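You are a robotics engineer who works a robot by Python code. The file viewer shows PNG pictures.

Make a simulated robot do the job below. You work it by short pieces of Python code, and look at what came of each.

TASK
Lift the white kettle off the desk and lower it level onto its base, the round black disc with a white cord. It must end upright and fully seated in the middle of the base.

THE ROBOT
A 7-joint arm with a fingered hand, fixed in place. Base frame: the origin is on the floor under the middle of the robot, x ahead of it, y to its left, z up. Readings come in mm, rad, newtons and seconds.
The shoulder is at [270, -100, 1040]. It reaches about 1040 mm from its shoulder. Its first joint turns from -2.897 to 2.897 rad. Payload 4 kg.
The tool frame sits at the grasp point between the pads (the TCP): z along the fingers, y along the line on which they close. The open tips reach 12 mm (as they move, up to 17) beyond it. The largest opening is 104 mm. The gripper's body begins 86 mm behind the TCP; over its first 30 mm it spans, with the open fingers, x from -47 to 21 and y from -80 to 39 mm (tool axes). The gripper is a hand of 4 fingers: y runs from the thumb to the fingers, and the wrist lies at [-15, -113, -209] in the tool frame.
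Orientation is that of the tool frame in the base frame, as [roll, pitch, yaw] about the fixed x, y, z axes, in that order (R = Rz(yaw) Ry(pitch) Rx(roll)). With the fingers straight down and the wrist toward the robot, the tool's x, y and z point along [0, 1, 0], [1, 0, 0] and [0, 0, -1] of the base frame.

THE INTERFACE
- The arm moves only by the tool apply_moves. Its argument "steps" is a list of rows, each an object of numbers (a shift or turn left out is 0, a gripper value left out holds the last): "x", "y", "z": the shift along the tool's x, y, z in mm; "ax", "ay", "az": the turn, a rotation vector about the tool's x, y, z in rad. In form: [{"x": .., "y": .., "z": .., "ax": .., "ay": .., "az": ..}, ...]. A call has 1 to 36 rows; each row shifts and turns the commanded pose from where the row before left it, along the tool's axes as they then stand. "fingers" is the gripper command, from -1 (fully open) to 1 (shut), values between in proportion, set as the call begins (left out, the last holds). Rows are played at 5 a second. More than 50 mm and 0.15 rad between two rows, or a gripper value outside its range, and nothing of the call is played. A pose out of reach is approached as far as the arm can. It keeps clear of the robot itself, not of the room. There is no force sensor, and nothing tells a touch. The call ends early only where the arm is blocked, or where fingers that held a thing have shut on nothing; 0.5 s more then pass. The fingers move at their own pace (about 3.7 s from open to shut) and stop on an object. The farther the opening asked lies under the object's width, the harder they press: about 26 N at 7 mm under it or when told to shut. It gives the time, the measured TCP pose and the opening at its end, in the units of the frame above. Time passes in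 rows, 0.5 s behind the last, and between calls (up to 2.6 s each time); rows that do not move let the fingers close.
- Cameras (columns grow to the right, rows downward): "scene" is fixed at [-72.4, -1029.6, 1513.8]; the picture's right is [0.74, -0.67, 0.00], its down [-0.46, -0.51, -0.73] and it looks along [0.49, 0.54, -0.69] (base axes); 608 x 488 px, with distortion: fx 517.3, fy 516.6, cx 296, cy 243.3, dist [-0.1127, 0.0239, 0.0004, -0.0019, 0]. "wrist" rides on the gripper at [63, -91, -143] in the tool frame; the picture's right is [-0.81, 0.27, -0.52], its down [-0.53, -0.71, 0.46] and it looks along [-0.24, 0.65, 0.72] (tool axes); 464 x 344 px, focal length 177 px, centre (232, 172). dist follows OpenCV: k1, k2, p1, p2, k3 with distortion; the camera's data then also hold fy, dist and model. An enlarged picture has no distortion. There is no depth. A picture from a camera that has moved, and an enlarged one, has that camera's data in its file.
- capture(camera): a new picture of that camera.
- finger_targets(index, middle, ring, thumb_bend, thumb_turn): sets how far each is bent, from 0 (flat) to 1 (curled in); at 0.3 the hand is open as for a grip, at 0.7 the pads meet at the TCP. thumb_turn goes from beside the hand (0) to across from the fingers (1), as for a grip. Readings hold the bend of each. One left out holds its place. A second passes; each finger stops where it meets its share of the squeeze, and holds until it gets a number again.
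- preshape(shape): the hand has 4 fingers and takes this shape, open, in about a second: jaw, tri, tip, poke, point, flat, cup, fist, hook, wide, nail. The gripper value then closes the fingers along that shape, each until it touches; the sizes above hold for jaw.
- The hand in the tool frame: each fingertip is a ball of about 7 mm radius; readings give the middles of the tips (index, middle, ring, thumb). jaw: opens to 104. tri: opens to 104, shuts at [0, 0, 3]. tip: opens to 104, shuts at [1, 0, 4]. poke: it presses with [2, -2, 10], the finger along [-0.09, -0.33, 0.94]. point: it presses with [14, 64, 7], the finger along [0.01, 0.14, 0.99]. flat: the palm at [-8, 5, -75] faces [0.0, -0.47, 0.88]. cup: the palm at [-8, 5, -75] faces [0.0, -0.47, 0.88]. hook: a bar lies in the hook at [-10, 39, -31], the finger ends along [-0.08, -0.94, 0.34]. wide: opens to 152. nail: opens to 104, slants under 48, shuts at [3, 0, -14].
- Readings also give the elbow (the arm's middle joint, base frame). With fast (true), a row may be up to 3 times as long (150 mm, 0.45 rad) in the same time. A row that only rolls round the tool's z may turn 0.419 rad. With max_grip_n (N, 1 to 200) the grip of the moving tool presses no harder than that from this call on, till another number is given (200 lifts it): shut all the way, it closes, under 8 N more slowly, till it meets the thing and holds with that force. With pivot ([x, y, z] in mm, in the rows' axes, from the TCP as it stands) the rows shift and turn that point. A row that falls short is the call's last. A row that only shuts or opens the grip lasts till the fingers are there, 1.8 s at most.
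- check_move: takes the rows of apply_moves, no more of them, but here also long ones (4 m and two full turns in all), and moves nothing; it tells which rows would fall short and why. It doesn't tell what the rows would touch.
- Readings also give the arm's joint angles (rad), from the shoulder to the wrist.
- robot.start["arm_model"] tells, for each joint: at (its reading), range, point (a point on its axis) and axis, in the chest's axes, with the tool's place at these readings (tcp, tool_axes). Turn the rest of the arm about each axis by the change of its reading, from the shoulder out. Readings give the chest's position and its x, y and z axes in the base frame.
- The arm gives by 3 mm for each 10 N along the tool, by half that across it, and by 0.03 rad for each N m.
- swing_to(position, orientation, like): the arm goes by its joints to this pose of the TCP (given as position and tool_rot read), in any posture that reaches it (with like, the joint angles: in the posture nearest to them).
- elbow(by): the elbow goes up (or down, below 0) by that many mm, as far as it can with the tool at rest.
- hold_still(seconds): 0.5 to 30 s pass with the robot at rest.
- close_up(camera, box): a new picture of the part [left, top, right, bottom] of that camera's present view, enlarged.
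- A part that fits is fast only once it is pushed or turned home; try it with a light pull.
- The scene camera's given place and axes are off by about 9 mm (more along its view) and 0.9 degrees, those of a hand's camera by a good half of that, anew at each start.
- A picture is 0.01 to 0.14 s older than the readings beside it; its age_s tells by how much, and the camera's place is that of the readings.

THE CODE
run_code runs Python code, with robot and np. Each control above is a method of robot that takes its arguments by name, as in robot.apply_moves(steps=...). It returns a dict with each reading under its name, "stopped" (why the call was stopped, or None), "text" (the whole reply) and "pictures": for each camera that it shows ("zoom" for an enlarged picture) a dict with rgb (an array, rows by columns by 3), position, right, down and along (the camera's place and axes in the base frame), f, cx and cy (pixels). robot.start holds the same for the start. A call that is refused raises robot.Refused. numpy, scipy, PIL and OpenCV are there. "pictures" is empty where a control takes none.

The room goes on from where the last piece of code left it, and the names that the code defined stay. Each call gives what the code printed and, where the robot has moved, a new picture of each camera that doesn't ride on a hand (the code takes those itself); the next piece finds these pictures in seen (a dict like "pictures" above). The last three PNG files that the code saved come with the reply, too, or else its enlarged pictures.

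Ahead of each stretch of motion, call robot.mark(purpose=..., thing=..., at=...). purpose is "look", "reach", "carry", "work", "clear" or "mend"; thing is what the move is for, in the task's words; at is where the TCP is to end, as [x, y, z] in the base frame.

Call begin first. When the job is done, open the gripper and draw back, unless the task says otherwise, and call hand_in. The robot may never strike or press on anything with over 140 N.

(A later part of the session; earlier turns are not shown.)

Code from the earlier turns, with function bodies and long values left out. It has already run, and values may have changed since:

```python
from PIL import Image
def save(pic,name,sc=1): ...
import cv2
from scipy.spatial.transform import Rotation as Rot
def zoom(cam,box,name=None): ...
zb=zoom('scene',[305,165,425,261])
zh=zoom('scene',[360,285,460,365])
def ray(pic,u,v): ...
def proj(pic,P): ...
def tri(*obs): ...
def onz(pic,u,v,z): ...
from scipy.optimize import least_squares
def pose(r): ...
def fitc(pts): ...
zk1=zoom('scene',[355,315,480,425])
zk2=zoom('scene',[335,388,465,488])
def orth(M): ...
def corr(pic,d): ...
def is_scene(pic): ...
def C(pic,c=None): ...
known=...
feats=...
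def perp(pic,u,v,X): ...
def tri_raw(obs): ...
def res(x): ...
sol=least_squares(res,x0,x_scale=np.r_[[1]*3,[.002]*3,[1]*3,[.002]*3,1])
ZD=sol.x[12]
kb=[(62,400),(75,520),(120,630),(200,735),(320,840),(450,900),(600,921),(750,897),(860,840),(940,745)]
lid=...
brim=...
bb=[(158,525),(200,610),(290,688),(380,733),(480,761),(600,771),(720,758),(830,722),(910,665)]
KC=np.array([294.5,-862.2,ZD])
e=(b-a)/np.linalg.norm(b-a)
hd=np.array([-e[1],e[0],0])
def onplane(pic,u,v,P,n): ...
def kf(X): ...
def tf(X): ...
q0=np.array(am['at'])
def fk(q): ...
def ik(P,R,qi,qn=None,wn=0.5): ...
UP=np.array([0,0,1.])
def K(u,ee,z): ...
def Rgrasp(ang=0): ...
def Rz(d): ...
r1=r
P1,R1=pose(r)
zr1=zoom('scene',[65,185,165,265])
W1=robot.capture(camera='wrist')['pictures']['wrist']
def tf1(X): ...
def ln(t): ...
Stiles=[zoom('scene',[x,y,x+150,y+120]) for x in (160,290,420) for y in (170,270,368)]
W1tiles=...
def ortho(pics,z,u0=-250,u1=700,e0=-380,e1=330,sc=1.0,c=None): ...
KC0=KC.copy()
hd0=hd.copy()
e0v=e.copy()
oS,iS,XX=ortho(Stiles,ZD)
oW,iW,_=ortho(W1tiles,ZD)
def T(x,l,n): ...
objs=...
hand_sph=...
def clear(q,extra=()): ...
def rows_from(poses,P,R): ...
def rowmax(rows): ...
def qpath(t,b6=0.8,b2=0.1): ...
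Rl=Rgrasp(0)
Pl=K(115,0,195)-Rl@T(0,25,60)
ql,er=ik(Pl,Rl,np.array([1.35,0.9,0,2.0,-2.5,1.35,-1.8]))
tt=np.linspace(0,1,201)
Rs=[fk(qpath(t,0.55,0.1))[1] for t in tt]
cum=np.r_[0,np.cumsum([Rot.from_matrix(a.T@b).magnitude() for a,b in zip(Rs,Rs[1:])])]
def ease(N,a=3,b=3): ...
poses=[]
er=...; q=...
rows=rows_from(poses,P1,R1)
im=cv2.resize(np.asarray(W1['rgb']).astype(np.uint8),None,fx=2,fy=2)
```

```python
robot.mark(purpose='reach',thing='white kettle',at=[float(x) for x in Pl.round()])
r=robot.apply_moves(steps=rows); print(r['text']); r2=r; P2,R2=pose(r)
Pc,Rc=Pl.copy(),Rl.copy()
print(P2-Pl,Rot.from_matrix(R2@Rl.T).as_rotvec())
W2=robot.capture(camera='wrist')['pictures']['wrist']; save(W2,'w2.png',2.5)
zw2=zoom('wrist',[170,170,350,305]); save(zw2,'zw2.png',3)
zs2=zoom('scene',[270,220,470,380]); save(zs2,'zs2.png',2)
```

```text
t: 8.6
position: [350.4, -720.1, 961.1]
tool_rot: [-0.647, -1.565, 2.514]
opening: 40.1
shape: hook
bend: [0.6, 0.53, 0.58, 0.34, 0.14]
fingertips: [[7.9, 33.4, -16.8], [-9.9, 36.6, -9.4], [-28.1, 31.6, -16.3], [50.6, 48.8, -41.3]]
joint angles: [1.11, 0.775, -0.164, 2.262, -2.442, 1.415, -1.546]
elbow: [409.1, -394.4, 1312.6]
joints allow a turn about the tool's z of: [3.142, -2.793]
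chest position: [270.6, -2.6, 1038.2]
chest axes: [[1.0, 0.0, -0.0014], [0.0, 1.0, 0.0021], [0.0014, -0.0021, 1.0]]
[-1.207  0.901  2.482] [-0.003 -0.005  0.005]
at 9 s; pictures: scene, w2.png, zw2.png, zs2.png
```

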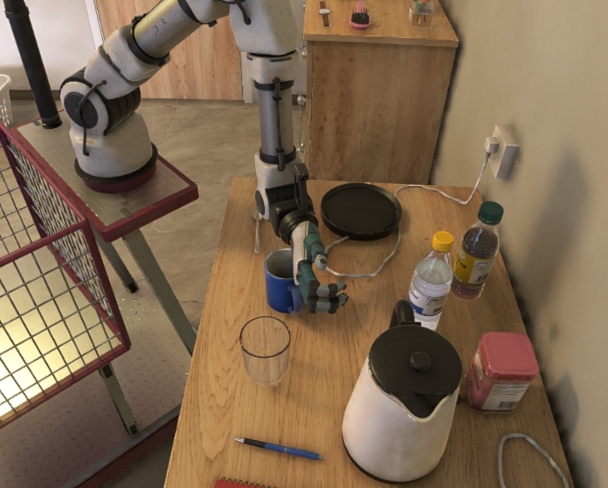

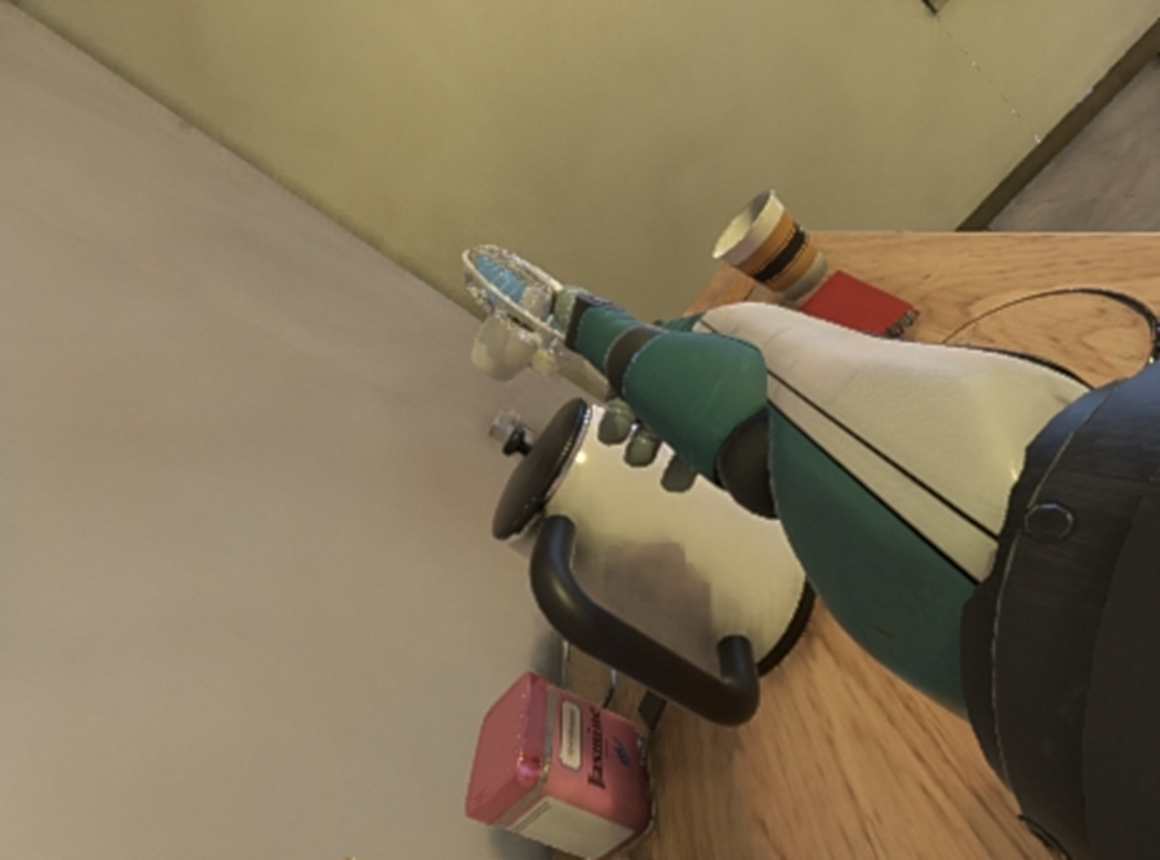

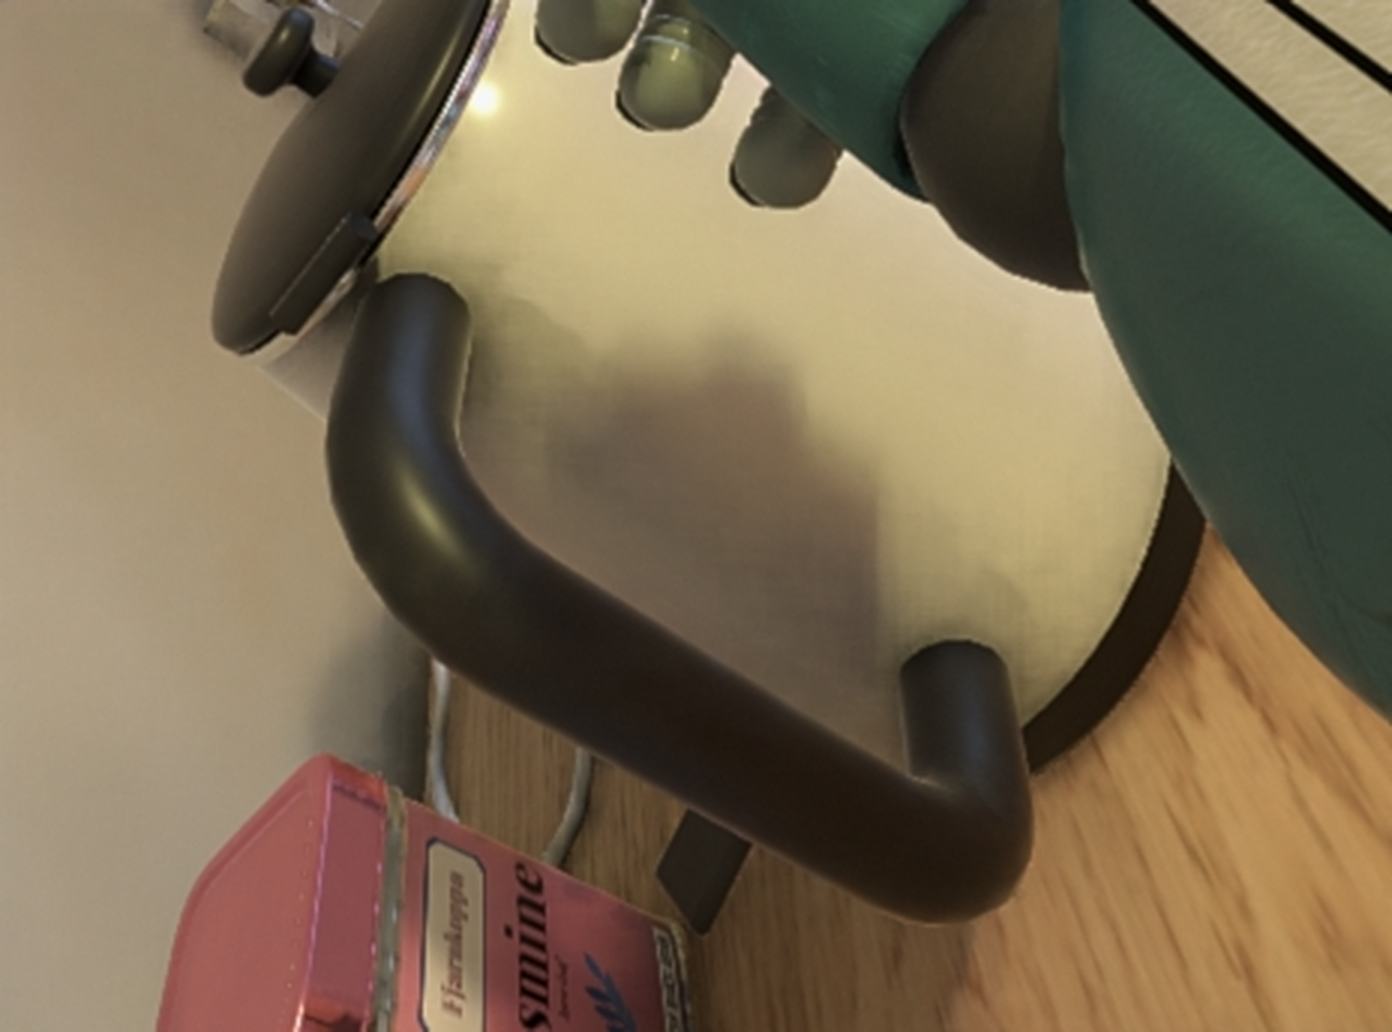

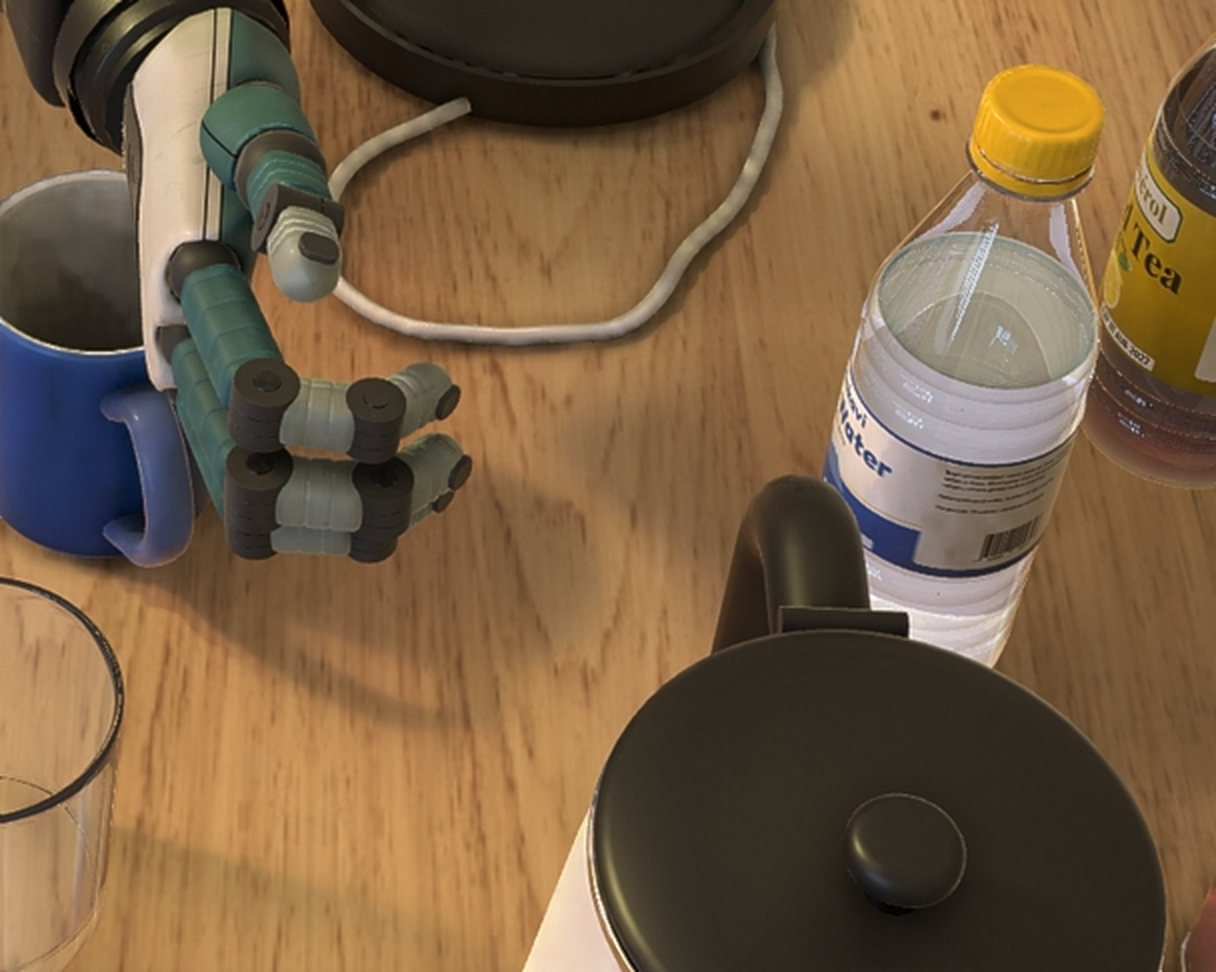

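```python
W2tiles=[zoom('wrist',b) for b in ([250,220,370,310],[300,254,420,344],[330,85,464,185],[240,254,360,344])]
def match(A,B,z,win=22,step=20,sr=12,th=0.6,**kw):
    oA,iA,X=ortho(A,z,**kw); oB,iB,_=ortho(B,z,**kw)
    def hp(o):
        g=np.log(cv2.cvtColor(o,cv2.COLOR_RGB2GRAY).astype(np.float32)+5); return cv2.GaussianBlur(g,(0,0),0.9)-cv2.GaussianBlur(g,(0,0),4)
    def wood(o):
        h=cv2.cvtColor(o,cv2.COLOR_RGB2HSV); return (h[...,0]>8)&(h[...,0]<21)&(h[...,1]>90)&(h[...,2]>70)
    gA,gB=hp(oA),hp(oB); mA,mB=wood(oA),wood(oB); out=[]
    for i in range(win+sr,gA.shape[0]-win-sr,step):
        for j in range(win+sr,gA.shape[1]-win-sr,step):
            sl=np.s_[i-win:i+win+1,j-win:j+win+1]
            if mA[sl].mean()<0.995 or mB[sl].mean()<0.995: continue
            m=cv2.matchTemplate(gB[i-win-sr:i+win+sr+1,j-win-sr:j+win+sr+1],gA[sl],cv2.TM_CCOEFF_NORMED)
            a,b=np.unravel_index(m.argmax(),m.shape)
            if m[a,b]<th or min(a,b)==0 or max(a,b)==2*sr: continue
            da=.5*(m[a-1,b]-m[a+1,b])/(m[a-1,b]-2*m[a,b]+m[a+1,b])+a-sr; db=.5*(m[a,b-1]-m[a,b+1])/(m[a,b-1]-2*m[a,b]+m[a,b+1])+b-sr
            XB=X[i,j]-da*hd0+db*e0v; pa,pb=A[iA[i,j]],B[iB[i,j]]
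            out.append(([(pa,*(proj(C(pa),X[i,j])[0])),(pb,*(proj(C(pb),XB)[0]))],(i,j,round(da,1),round(db,1),round(float(m[a,b]),2))))
    return out,oA,oB
m1,_,_=match(Stiles,W1tiles,ZD); m2,oA,oB=match(Stiles,W2tiles,ZD)
print(len(m1),len(m2)); print(np.array([m[1] for m in m1])[::6]); print(np.array([m[1] for m in m2]))
Image.fromarray(np.hstack([oA,oB])).save('o.png')
zs2b=zoom('scene',[280,245,380,325])
def draw_tips(pic,r,sc,name):
    P,R=pose(r); im=cv2.resize(np.asarray(pic['rgb']).astype(np.uint8),None,fx=sc,fy=sc,interpolation=cv2.INTER_CUBIC); pc=C(pic)
    for t in r['fingertips']:
        X=P+R@np.array(t); u=proj(pc,X)[0]*sc; rr=7.5*pic['f']*sc/((X-pc['position'])@pc['along'])
        cv2.circle(im,tuple(int(a) for a in u),int(rr),(255,0,0),1); print(u.round(),round(rr))
    Image.fromarray(im).save(name)
draw_tips(zs2b,r2,2,'a.png'); draw_tips(zw2,r2,3,'b.png')
for nm,o in [('knob',((zk1,619/2,400/2),(zw2,280/3,52/3))),('hinge-',((zh,481/2,459/2),(zw2,362/3,224/3))),('hinge+',((zh,733/2,469/2),(zw2,285/3,323/3)))]:
    X,er=tri(*[(C(a),u,v) for a,u,v in o]); print(nm,kf(X),er)
```

```text
169 0
[[ 54.   174.     4.9    2.2    0.65]
 [ 94.    74.     4.6    2.7    0.92]
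 [ 94.   194.     4.5    2.     0.97]
 [114.   134.     4.3    2.2    0.96]
 [114.   494.     2.5    2.7    0.83]
 [134.   154.     4.     2.1    0.98]
 [134.   534.     2.5    3.     0.83]
 [154.   214.     3.8    1.9    0.98]
 [174.   214.     3.6    1.9    0.97]
 [194.   214.     3.3    2.     0.98]
 [214.   214.     3.2    2.     0.98]
 [234.   214.     3.1    1.9    0.98]
 [254.   194.     3.1    2.     0.97]
 [274.   174.     3.     2.     0.96]
 [314.    74.     3.     2.3    0.93]
 [354.   114.     2.4    2.     0.91]
 [394.   114.     2.1    1.9    0.98]
 [434.    94.     1.8    1.8    0.98]
 [454.   134.     1.8    1.8    0.97]
 [514.    74.     1.8    1.8    0.77]
 [574.    94.     1.5    1.7    0.94]
 [614.    74.     1.9    1.7    0.87]
 [634.   114.     1.4    1.6    0.95]
 [654.   154.     1.7    1.6    0.94]
 [654.   274.     2.3    2.1    0.92]
 [674.   194.     2.     1.8    0.97]
 [694.   114.     1.9    1.4    0.94]
 [694.   234.     2.     1.8    0.97]
 [754.   154.     1.4    1.7    0.8 ]]
[]
[746. 482.] 65
[780. 626.] 64
[737. 676.] 63
[509. 228.] 68
[579.  15.] 56
[653.  89.] 52
[778. 162.] 53
[ 442. -357.] 62
knob [-11.2   1.  215.7] [0.4, 0.4]
hinge- [ 62.6 -13.7 194.2] [0.3, 0.3]
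hinge+ [ 63.   14.6 194. ] [0.3, 0.3]
at 9 s; pictures: o.png, a.png, b.png
```

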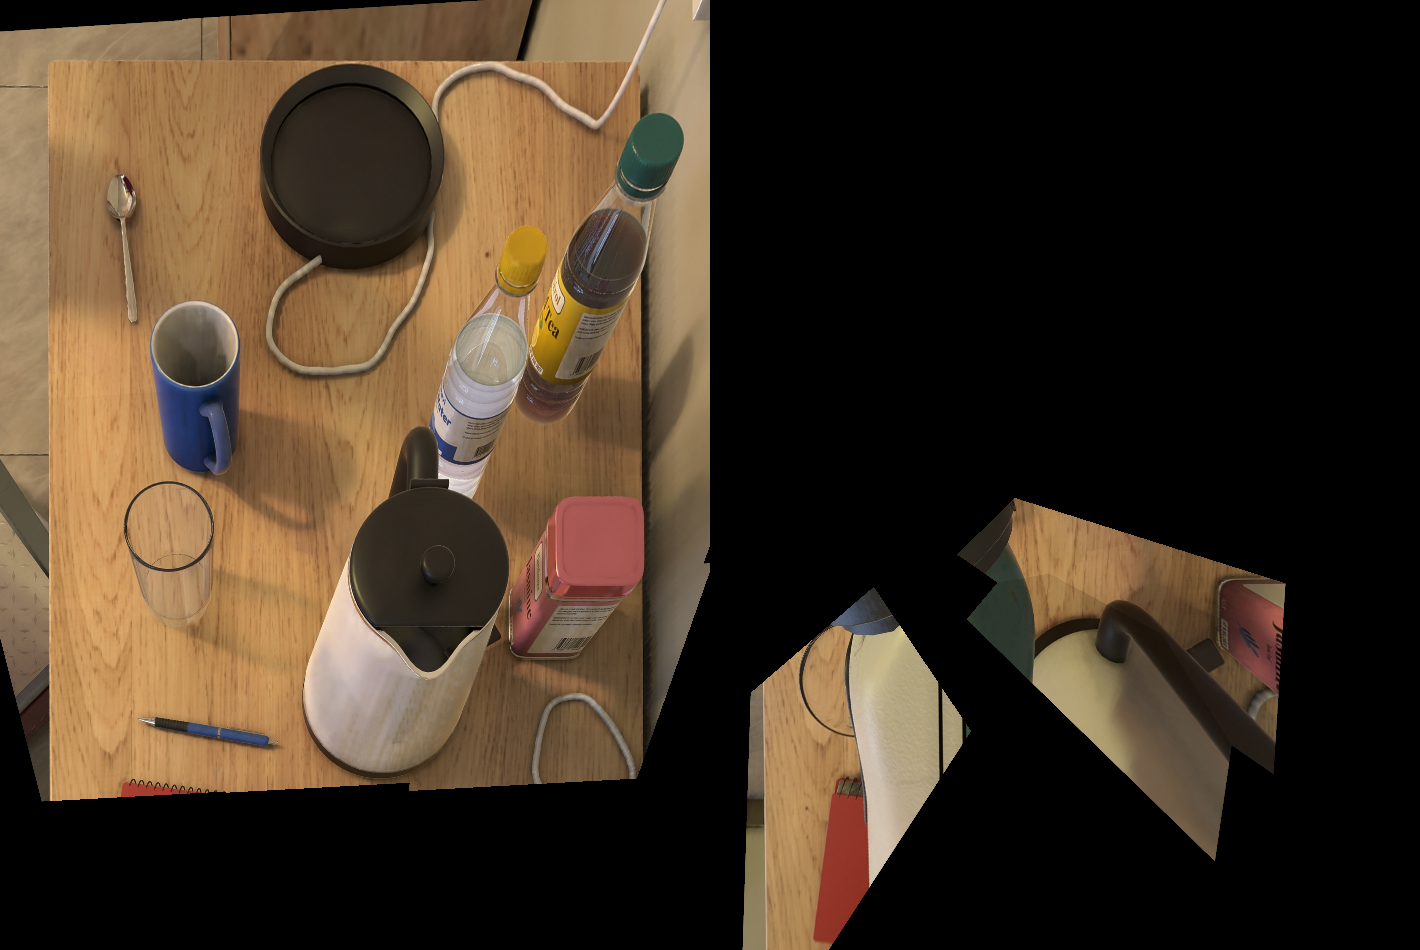

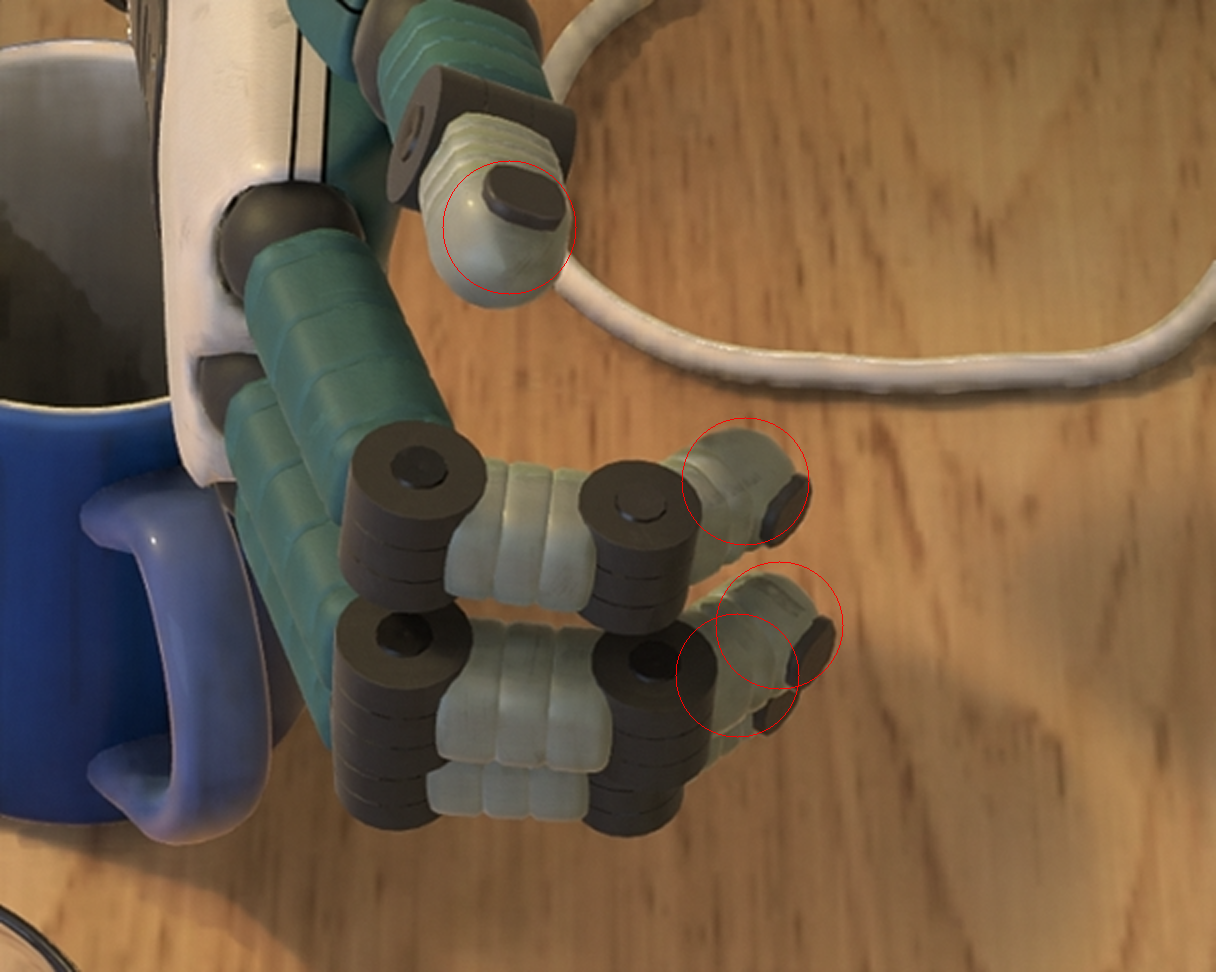

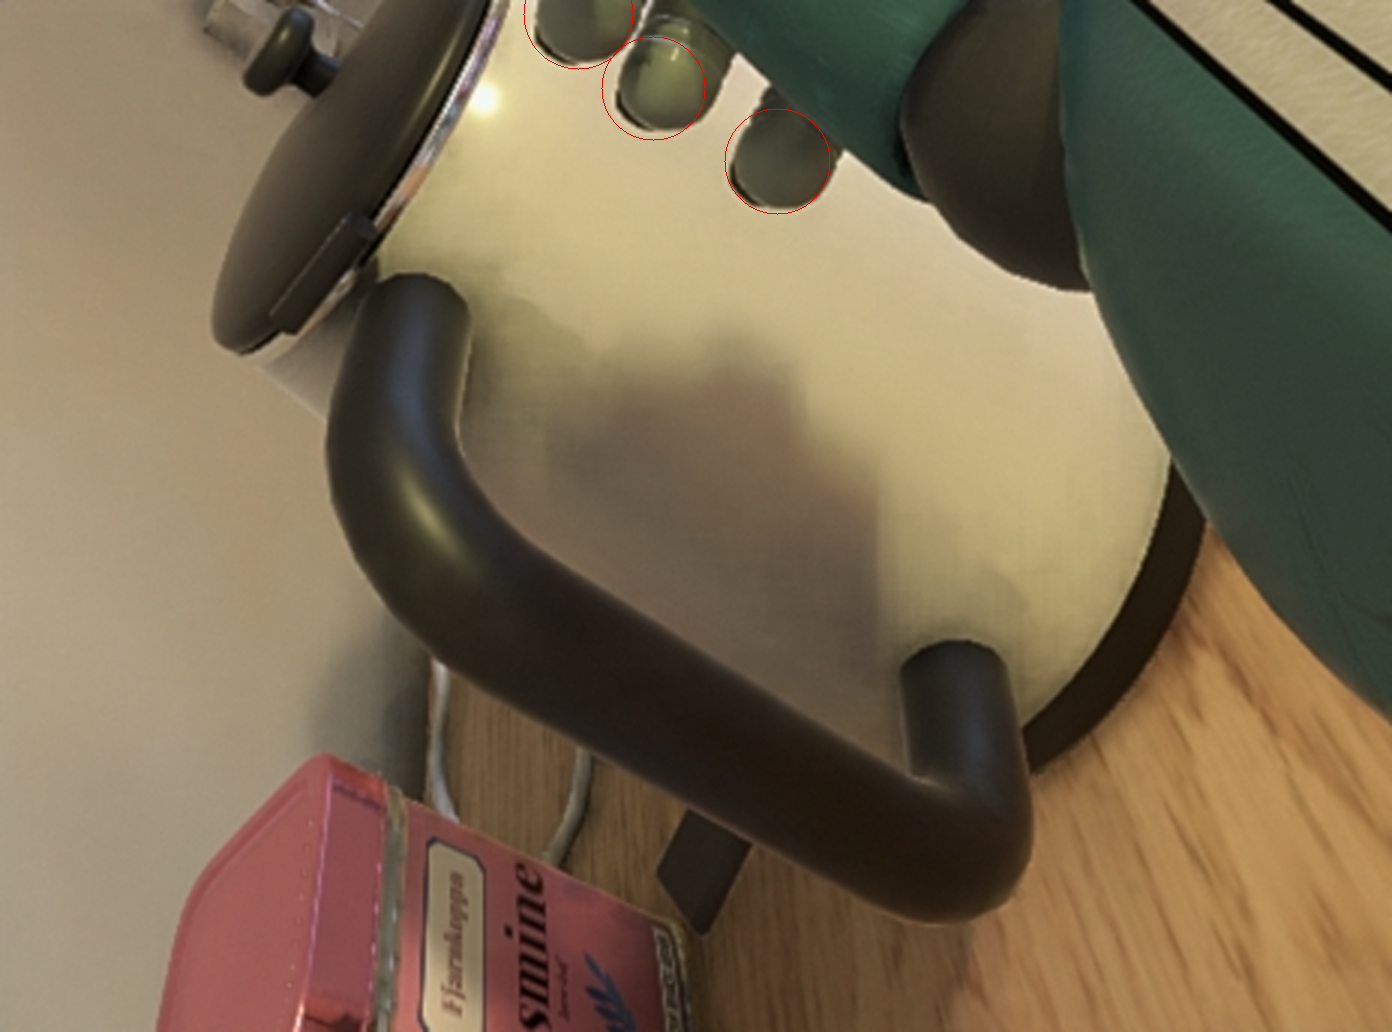

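```python
def tipsW(r):
    P,R=pose(r); return [P+R@np.array(t) for t in r['fingertips']]
t1,t2=tipsW(r1),tipsW(r2)
known2=known+[(zr1,465/2,587/2,t1[0],1.5),(zs2b,738/2,492/2,t2[0],1.2),(zs2b,768/2,638/2,t2[1],1.2),(zs2b,498/2,238/2,t2[3],1.2),
  (zw2,586/3,14/3,t2[0],1.2),(zw2,666/3,83/3,t2[1],1.2),(zw2,782/3,160/3,t2[2],1.2)]
feats2=[f for i,f in enumerate(feats) if i not in (2,3)]+[(m[0],0,1.0) for m in m1[::4] if m[1][4]>0.85]+[
 ([(zk1,619/2,400/2),(zw2,280/3,52/3)],None,.7),([(zh,481/2,459/2),(zw2,362/3,224/3)],None,.7),([(zh,733/2,469/2),(zw2,285/3,323/3)],None,.7)]
kbo=[(zk2,u/2,v/2) for u,v in kb]+[(W1tiles[3],u/2,v/2) for u,v in [(278,115),(266,160),(265,220),(280,280),(310,335),(350,383),(400,412)]]+[(zw2,u/3,v/3) for u,v in [(1040,772),(1100,722),(1160,645),(1195,572)]]
def res2(x):
    c={'s':x[:6],'w':x[6:12]}; r=[x[:3]/np.array([6,6,10]),x[3:6]/0.010,x[6:9]/3.5,x[9:12]/0.006]
    cache={}
    def CC(p_):
        if id(p_) not in cache: cache[id(p_)]=C(p_,c)
        return cache[id(p_)]
    for pic,u,v,X,sg in known2: r.append(perp(CC(pic),u,v,X)/sg)
    for obs,h,sg in feats2:
        ob=[(CC(a),u,v) for a,u,v in obs]; X=tri_raw(ob)
        for o in ob: r.append(perp(*o,X)/sg)
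        if h is not None: r.append([(X[2]-x[12]-h)/(2*sg)])
    r.append([(np.linalg.norm(onz(CC(a),u,v,x[12])[:2]-x[13:15])-x[15])/1.0 for a,u,v in kbo])
    return np.concatenate(r)
sol=least_squares(res2,np.r_[sol.x[:13],KC[:2],78],x_scale=np.r_[[1]*3,[.002]*3,[1]*3,[.002]*3,1,1,1,1])
print(sol.x.round(4),sol.cost,len(sol.fun)); print(np.sqrt(np.diag(np.linalg.inv(sol.jac.T@sol.jac)))); print(sol.fun[-21:])
cal={'s':sol.x[:6],'w':sol.x[6:12]}; ZD=sol.x[12]; KC=np.r_[sol.x[13:15],ZD]
for nm,o in [('knob',((zk1,619/2,400/2),(zw2,280/3,52/3))),('hinge-',((zh,481/2,459/2),(zw2,362/3,224/3))),('hinge+',((zh,733/2,469/2),(zw2,285/3,323/3))),('switch',((zk1,1008/2,745/2),(zw2,657/3,875/3)))]:
    X,er=tri(*[(C(a),u,v) for a,u,v in o]); print(nm,kf(X),er)
for h in (190,195,200): print(h,fitc([onz(C(zk1),u/2,v/2,ZD+h) for u,v in lid]))
for h in (15,20,25): print(h,fitc([onz(C(zb),u/2,v/2,ZD+h) for u,v in brim]))
print('base bottom',fitc([onz(C(zb),u/2,v/2,ZD) for u,v in bb]))
binn=[(207,420),(225,360),(280,305),(380,256),(520,235),(660,250),(780,293),(870,365),(915,460),(917,510)]
for h in (8,10,12,15): print('inner',h,fitc([onz(C(zb),u/2,v/2,ZD+h) for u,v in binn]))
U,Z=np.meshgrid(np.arange(30,170,.2),np.arange(220,0,-.2))
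X=KC+U.reshape(-1,1)*hd+Z.reshape(-1,1)*UP
uv=proj(C(zw2),X).reshape(U.shape+(2,)).astype(np.float32)-.5
im=cv2.remap(np.asarray(zw2['rgb']).astype(np.uint8),uv[...,0],uv[...,1],cv2.INTER_LINEAR)
for u_ in range(40,170,10): cv2.line(im,((u_-30)*5,0),((u_-30)*5,1100),(0,160,255),1); cv2.putText(im,str(u_),((u_-30)*5,12),0,.4,(255,0,0))
for z_ in range(10,220,10): cv2.line(im,(0,(220-z_)*5),(700,(220-z_)*5),(0,160,255),1); cv2.putText(im,str(z_),(0,(220-z_)*5),0,.4,(255,0,0))
Image.fromarray(im).save('a.png')
```

```text
[   5.457   -1.189    9.886   -0.002    0.01    -0.003   -0.077    0.653    2.202    0.008   -0.008    0.002  761.118  295.657 -863.174   77.664] 14.036343463740627 365
[3.197 2.066 1.968 0.003 0.004 0.002 0.754 0.761 1.4   0.002 0.002 0.003 1.075 0.692 1.008 0.487]
[ 0.977  0.894  0.348 -0.672 -0.161 -0.079 -0.337 -0.013  0.521 -0.035  0.391 -1.495 -0.564  0.396 -0.18   0.39  -0.635  0.484 -0.187 -0.132  0.091]
knob [-11.9   0.2 220.2] [0.3, 0.3]
hinge- [ 62.3 -14.4 198.1] [0.2, 0.2]
hinge+ [ 62.6  13.9 198. ] [0.2, 0.2]
switch [ 53.3 114.2  22. ] [0.5, 0.5]
190 (array([ 301.8, -859.9]), np.float64(60.1), np.float64(0.34))
195 (array([ 298.5, -861.4]), np.float64(59.6), np.float64(0.34))
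200 (array([ 295.3, -862.9]), np.float64(59.1), np.float64(0.34))
15 (array([ 650.2, -467.6]), np.float64(90.6), np.float64(0.43))
20 (array([ 645.3, -471.4]), np.float64(89.9), np.float64(0.43))
25 (array([ 640.4, -475.3]), np.float64(89.3), np.float64(0.43))
base bottom (array([ 646.3, -471.1]), np.float64(90.6), np.float64(0.22))
inner 8 (array([ 651. , -467.1]), np.float64(79.5), np.float64(0.45))
inner 10 (array([ 649. , -468.6]), np.float64(79.3), np.float64(0.45))
inner 12 (array([ 647.1, -470.2]), np.float64(79.1), np.float64(0.45))
inner 15 (array([ 644.2, -472.4]), np.float64(78.8), np.float64(0.45))
at 9 s; pictures: a.png
```

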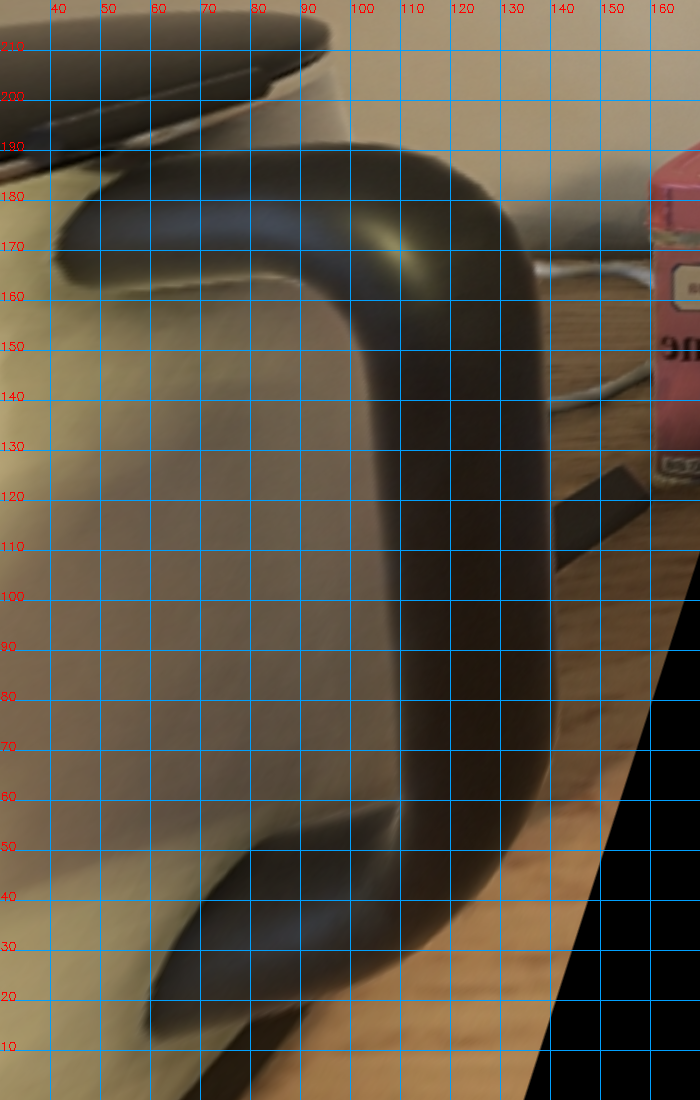

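```python
zth=zoom('scene',[262,205,362,285]); save(zth,'a.png',2)
zwt=zoom('wrist',[205,100,345,215]); save(zwt,'b.png',3)
```

```text
at 9 s; pictures: a.png, b.png
```

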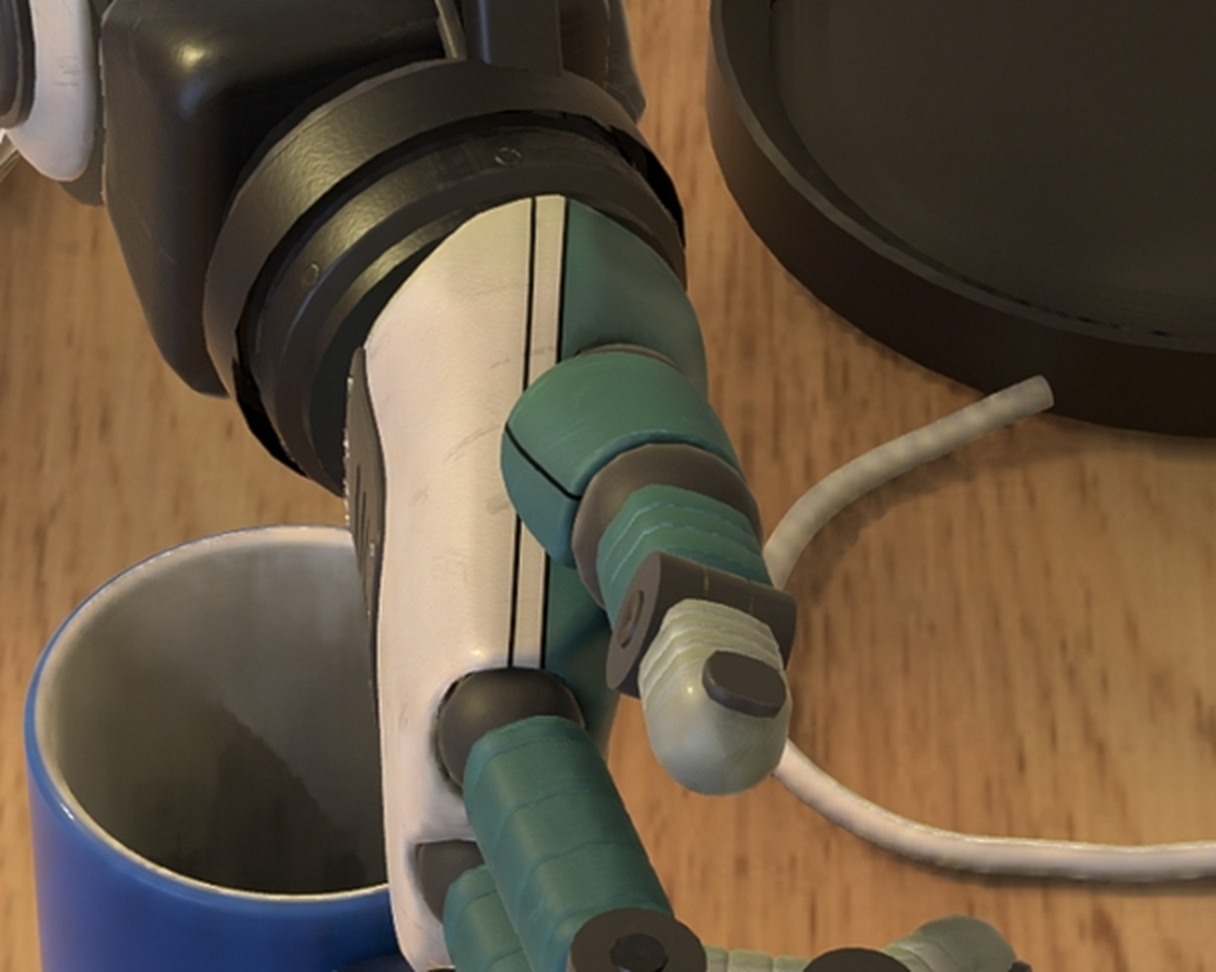

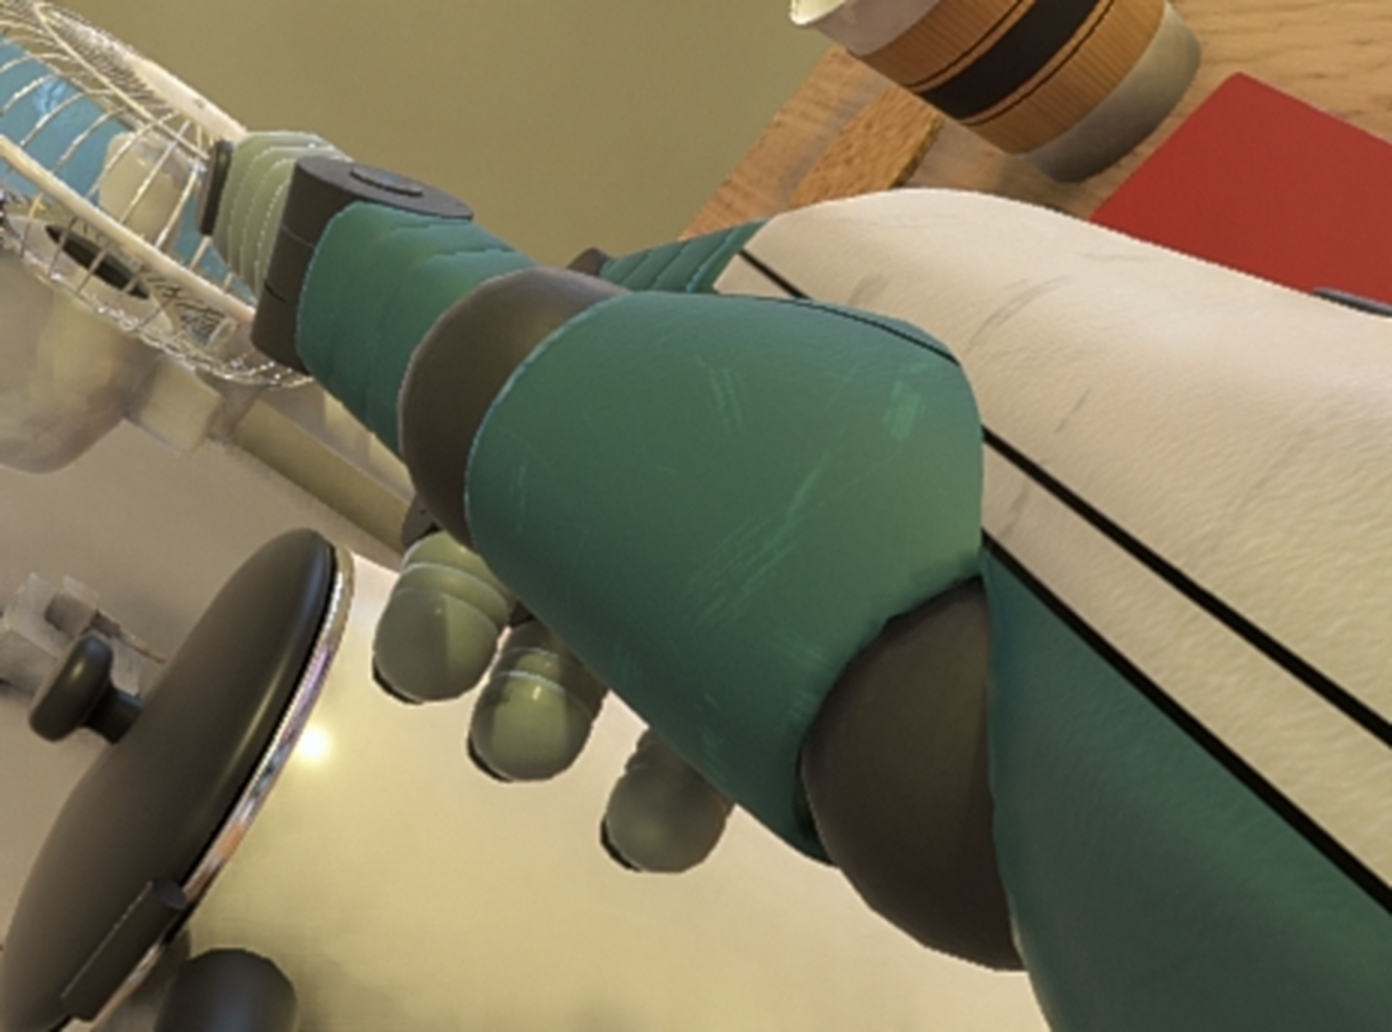

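```python
def tf2(X): return (R2.T@(X-P2))
for nm,o in [('IP -n face',((zth,630/2,620/2),(zwt,385/3,184/3))),('IP mid',((zth,702/2,640/2),(zwt,365/3,270/3))),('MCP',((zth,667/2,537/2),(zwt,555/3,425/3))),('CMC',((zth,615/2,440/2),(zwt,1005/3,770/3)))]:
    X,er=tri(*[(C(a),u,v) for a,u,v in o]); print(nm,ln(tf2(X)),er, np.linalg.norm(X-C(zwt)['position'])/zwt['f']/3)
for nm,pic,u,v,x in [('idx MCP',zs2b,290,252,10),('idx PIP',zs2b,418,467,18),('idx DIP',zs2b,641,503,17),('mid PIP',zs2b,405,633,-2),('mid DIP',zs2b,655,660,-2),('mid MCP',zs2b,260,395,-10),('palm edge',zs2b,397,215,-8),('palm edge',zth,707,380,-8)]:
    t=tf2(onplane(C(pic),u/2,v/2,P2+R2[:,0]*x,R2[:,0])); print(nm,ln(t))
print([ln(t) for t in r2['fingertips']])
print('water cap',[ (h,kf(onz(C(zs2),1043/2,105/2,ZD+h))) for h in (190,200,210,220)])
for h in (190,200,210,220):
    c=onz(C(zs2),1043/2,105/2,ZD+h); out=[]
    for u,v in [(848,385),(826,470),(1082,420),(1035,560),(1005,640)]:
        o,d=ray(C(zs2),u/2,v/2); dd=d[:2]/np.linalg.norm(d[:2]); v_=(c-o)[:2]; out.append(round(dd[0]*v_[1]-dd[1]*v_[0],1))
    print(h,out)
```

```text
IP -n face [ 44.9   2.7 -70.2] [0.1, 0.1] 0.09381659097067009
IP mid [ 41.9   2.6 -62.5] [0.5, 0.5] 0.09456083423474253
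MCP [ 27.7 -28.9 -66.2] [0.1, 0.1] 0.0768068064188981
CMC [  6.8 -67.9 -71.9] [0.8, 0.8] 0.05992732673607156
idx MCP [ 10.  -11.5 -84. ]
idx PIP [ 18.   29.6 -68. ]
idx DIP [ 17.   32.9 -42.6]
mid PIP [ -2.   37.3 -68.8]
mid DIP [ -2.   39.9 -40. ]
mid MCP [-10.   -6.5 -87.2]
palm edge [ -8.  -36.  -71.3]
palm edge [ -8.  -95.6 -60.9]
[array([  7.9,  21.5, -30.5]), array([ -9.9,  27.9, -25.5]), array([-28.1,  20.2, -29.3]), array([ 50.6,  23.6, -59.4])]
water cap [(190, array([246.8,  74.3, 190. ])), (200, array([235.7,  70.5, 200. ])), (210, array([224.6,  66.8, 210. ])), (220, array([213.5,  63. , 220. ]))]
190 [np.float64(-32.1), np.float64(-32.4), np.float64(34.4), np.float64(34.0), np.float64(32.9)]
200 [np.float64(-31.5), np.float64(-31.8), np.float64(33.8), np.float64(33.4), np.float64(32.3)]
210 [np.float64(-30.9), np.float64(-31.3), np.float64(33.1), np.float64(32.8), np.float64(31.7)]
220 [np.float64(-30.3), np.float64(-30.7), np.float64(32.5), np.float64(32.2), np.float64(31.1)]
at 9 s; pictures: none, as the robot has not moved
```

```python
Rg=Rgrasp(0); Pg=K(121.3,0,140)-Rg@T(0,-3,-56)
robot.mark(purpose='reach',thing='white kettle',at=[float(x) for x in Pg.round()])
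r=robot.finger_targets(thumb_bend=0.0); print(r['text']); r3=r
print([ln(t) for t in r['fingertips']])
zs3=zoom('scene',[250,200,410,328]); save(zs3,'a.png',2)
W3=robot.capture(camera='wrist')['pictures']['wrist']; save(W3,'b.png',2.5)
```

```text
t: 9.9
position: [350.4, -720.0, 960.8]
tool_rot: [-0.863, -1.566, 2.73]
opening: 119.6
shape: fingers
bend: [0.6, 0.53, 0.58, 0.12, 0.13]
fingertips: [[7.9, 33.4, -16.8], [-9.9, 36.6, -9.4], [-28.1, 31.6, -16.3], [102.8, -48.2, -67.3]]
joint angles: [1.11, 0.777, -0.164, 2.262, -2.442, 1.415, -1.546]
elbow: [409.1, -394.4, 1312.6]
chest position: [270.6, -2.6, 1038.2]
chest axes: [[1.0, 0.0, -0.0014], [0.0, 1.0, 0.0021], [0.0014, -0.0021, 1.0]]
[array([  7.9,  21.5, -30.5]), array([ -9.9,  27.9, -25.5]), array([-28.1,  20.2, -29.3]), array([102.8, -74.2, -36.7])]
at 10 s; pictures: scene, a.png, b.png
```

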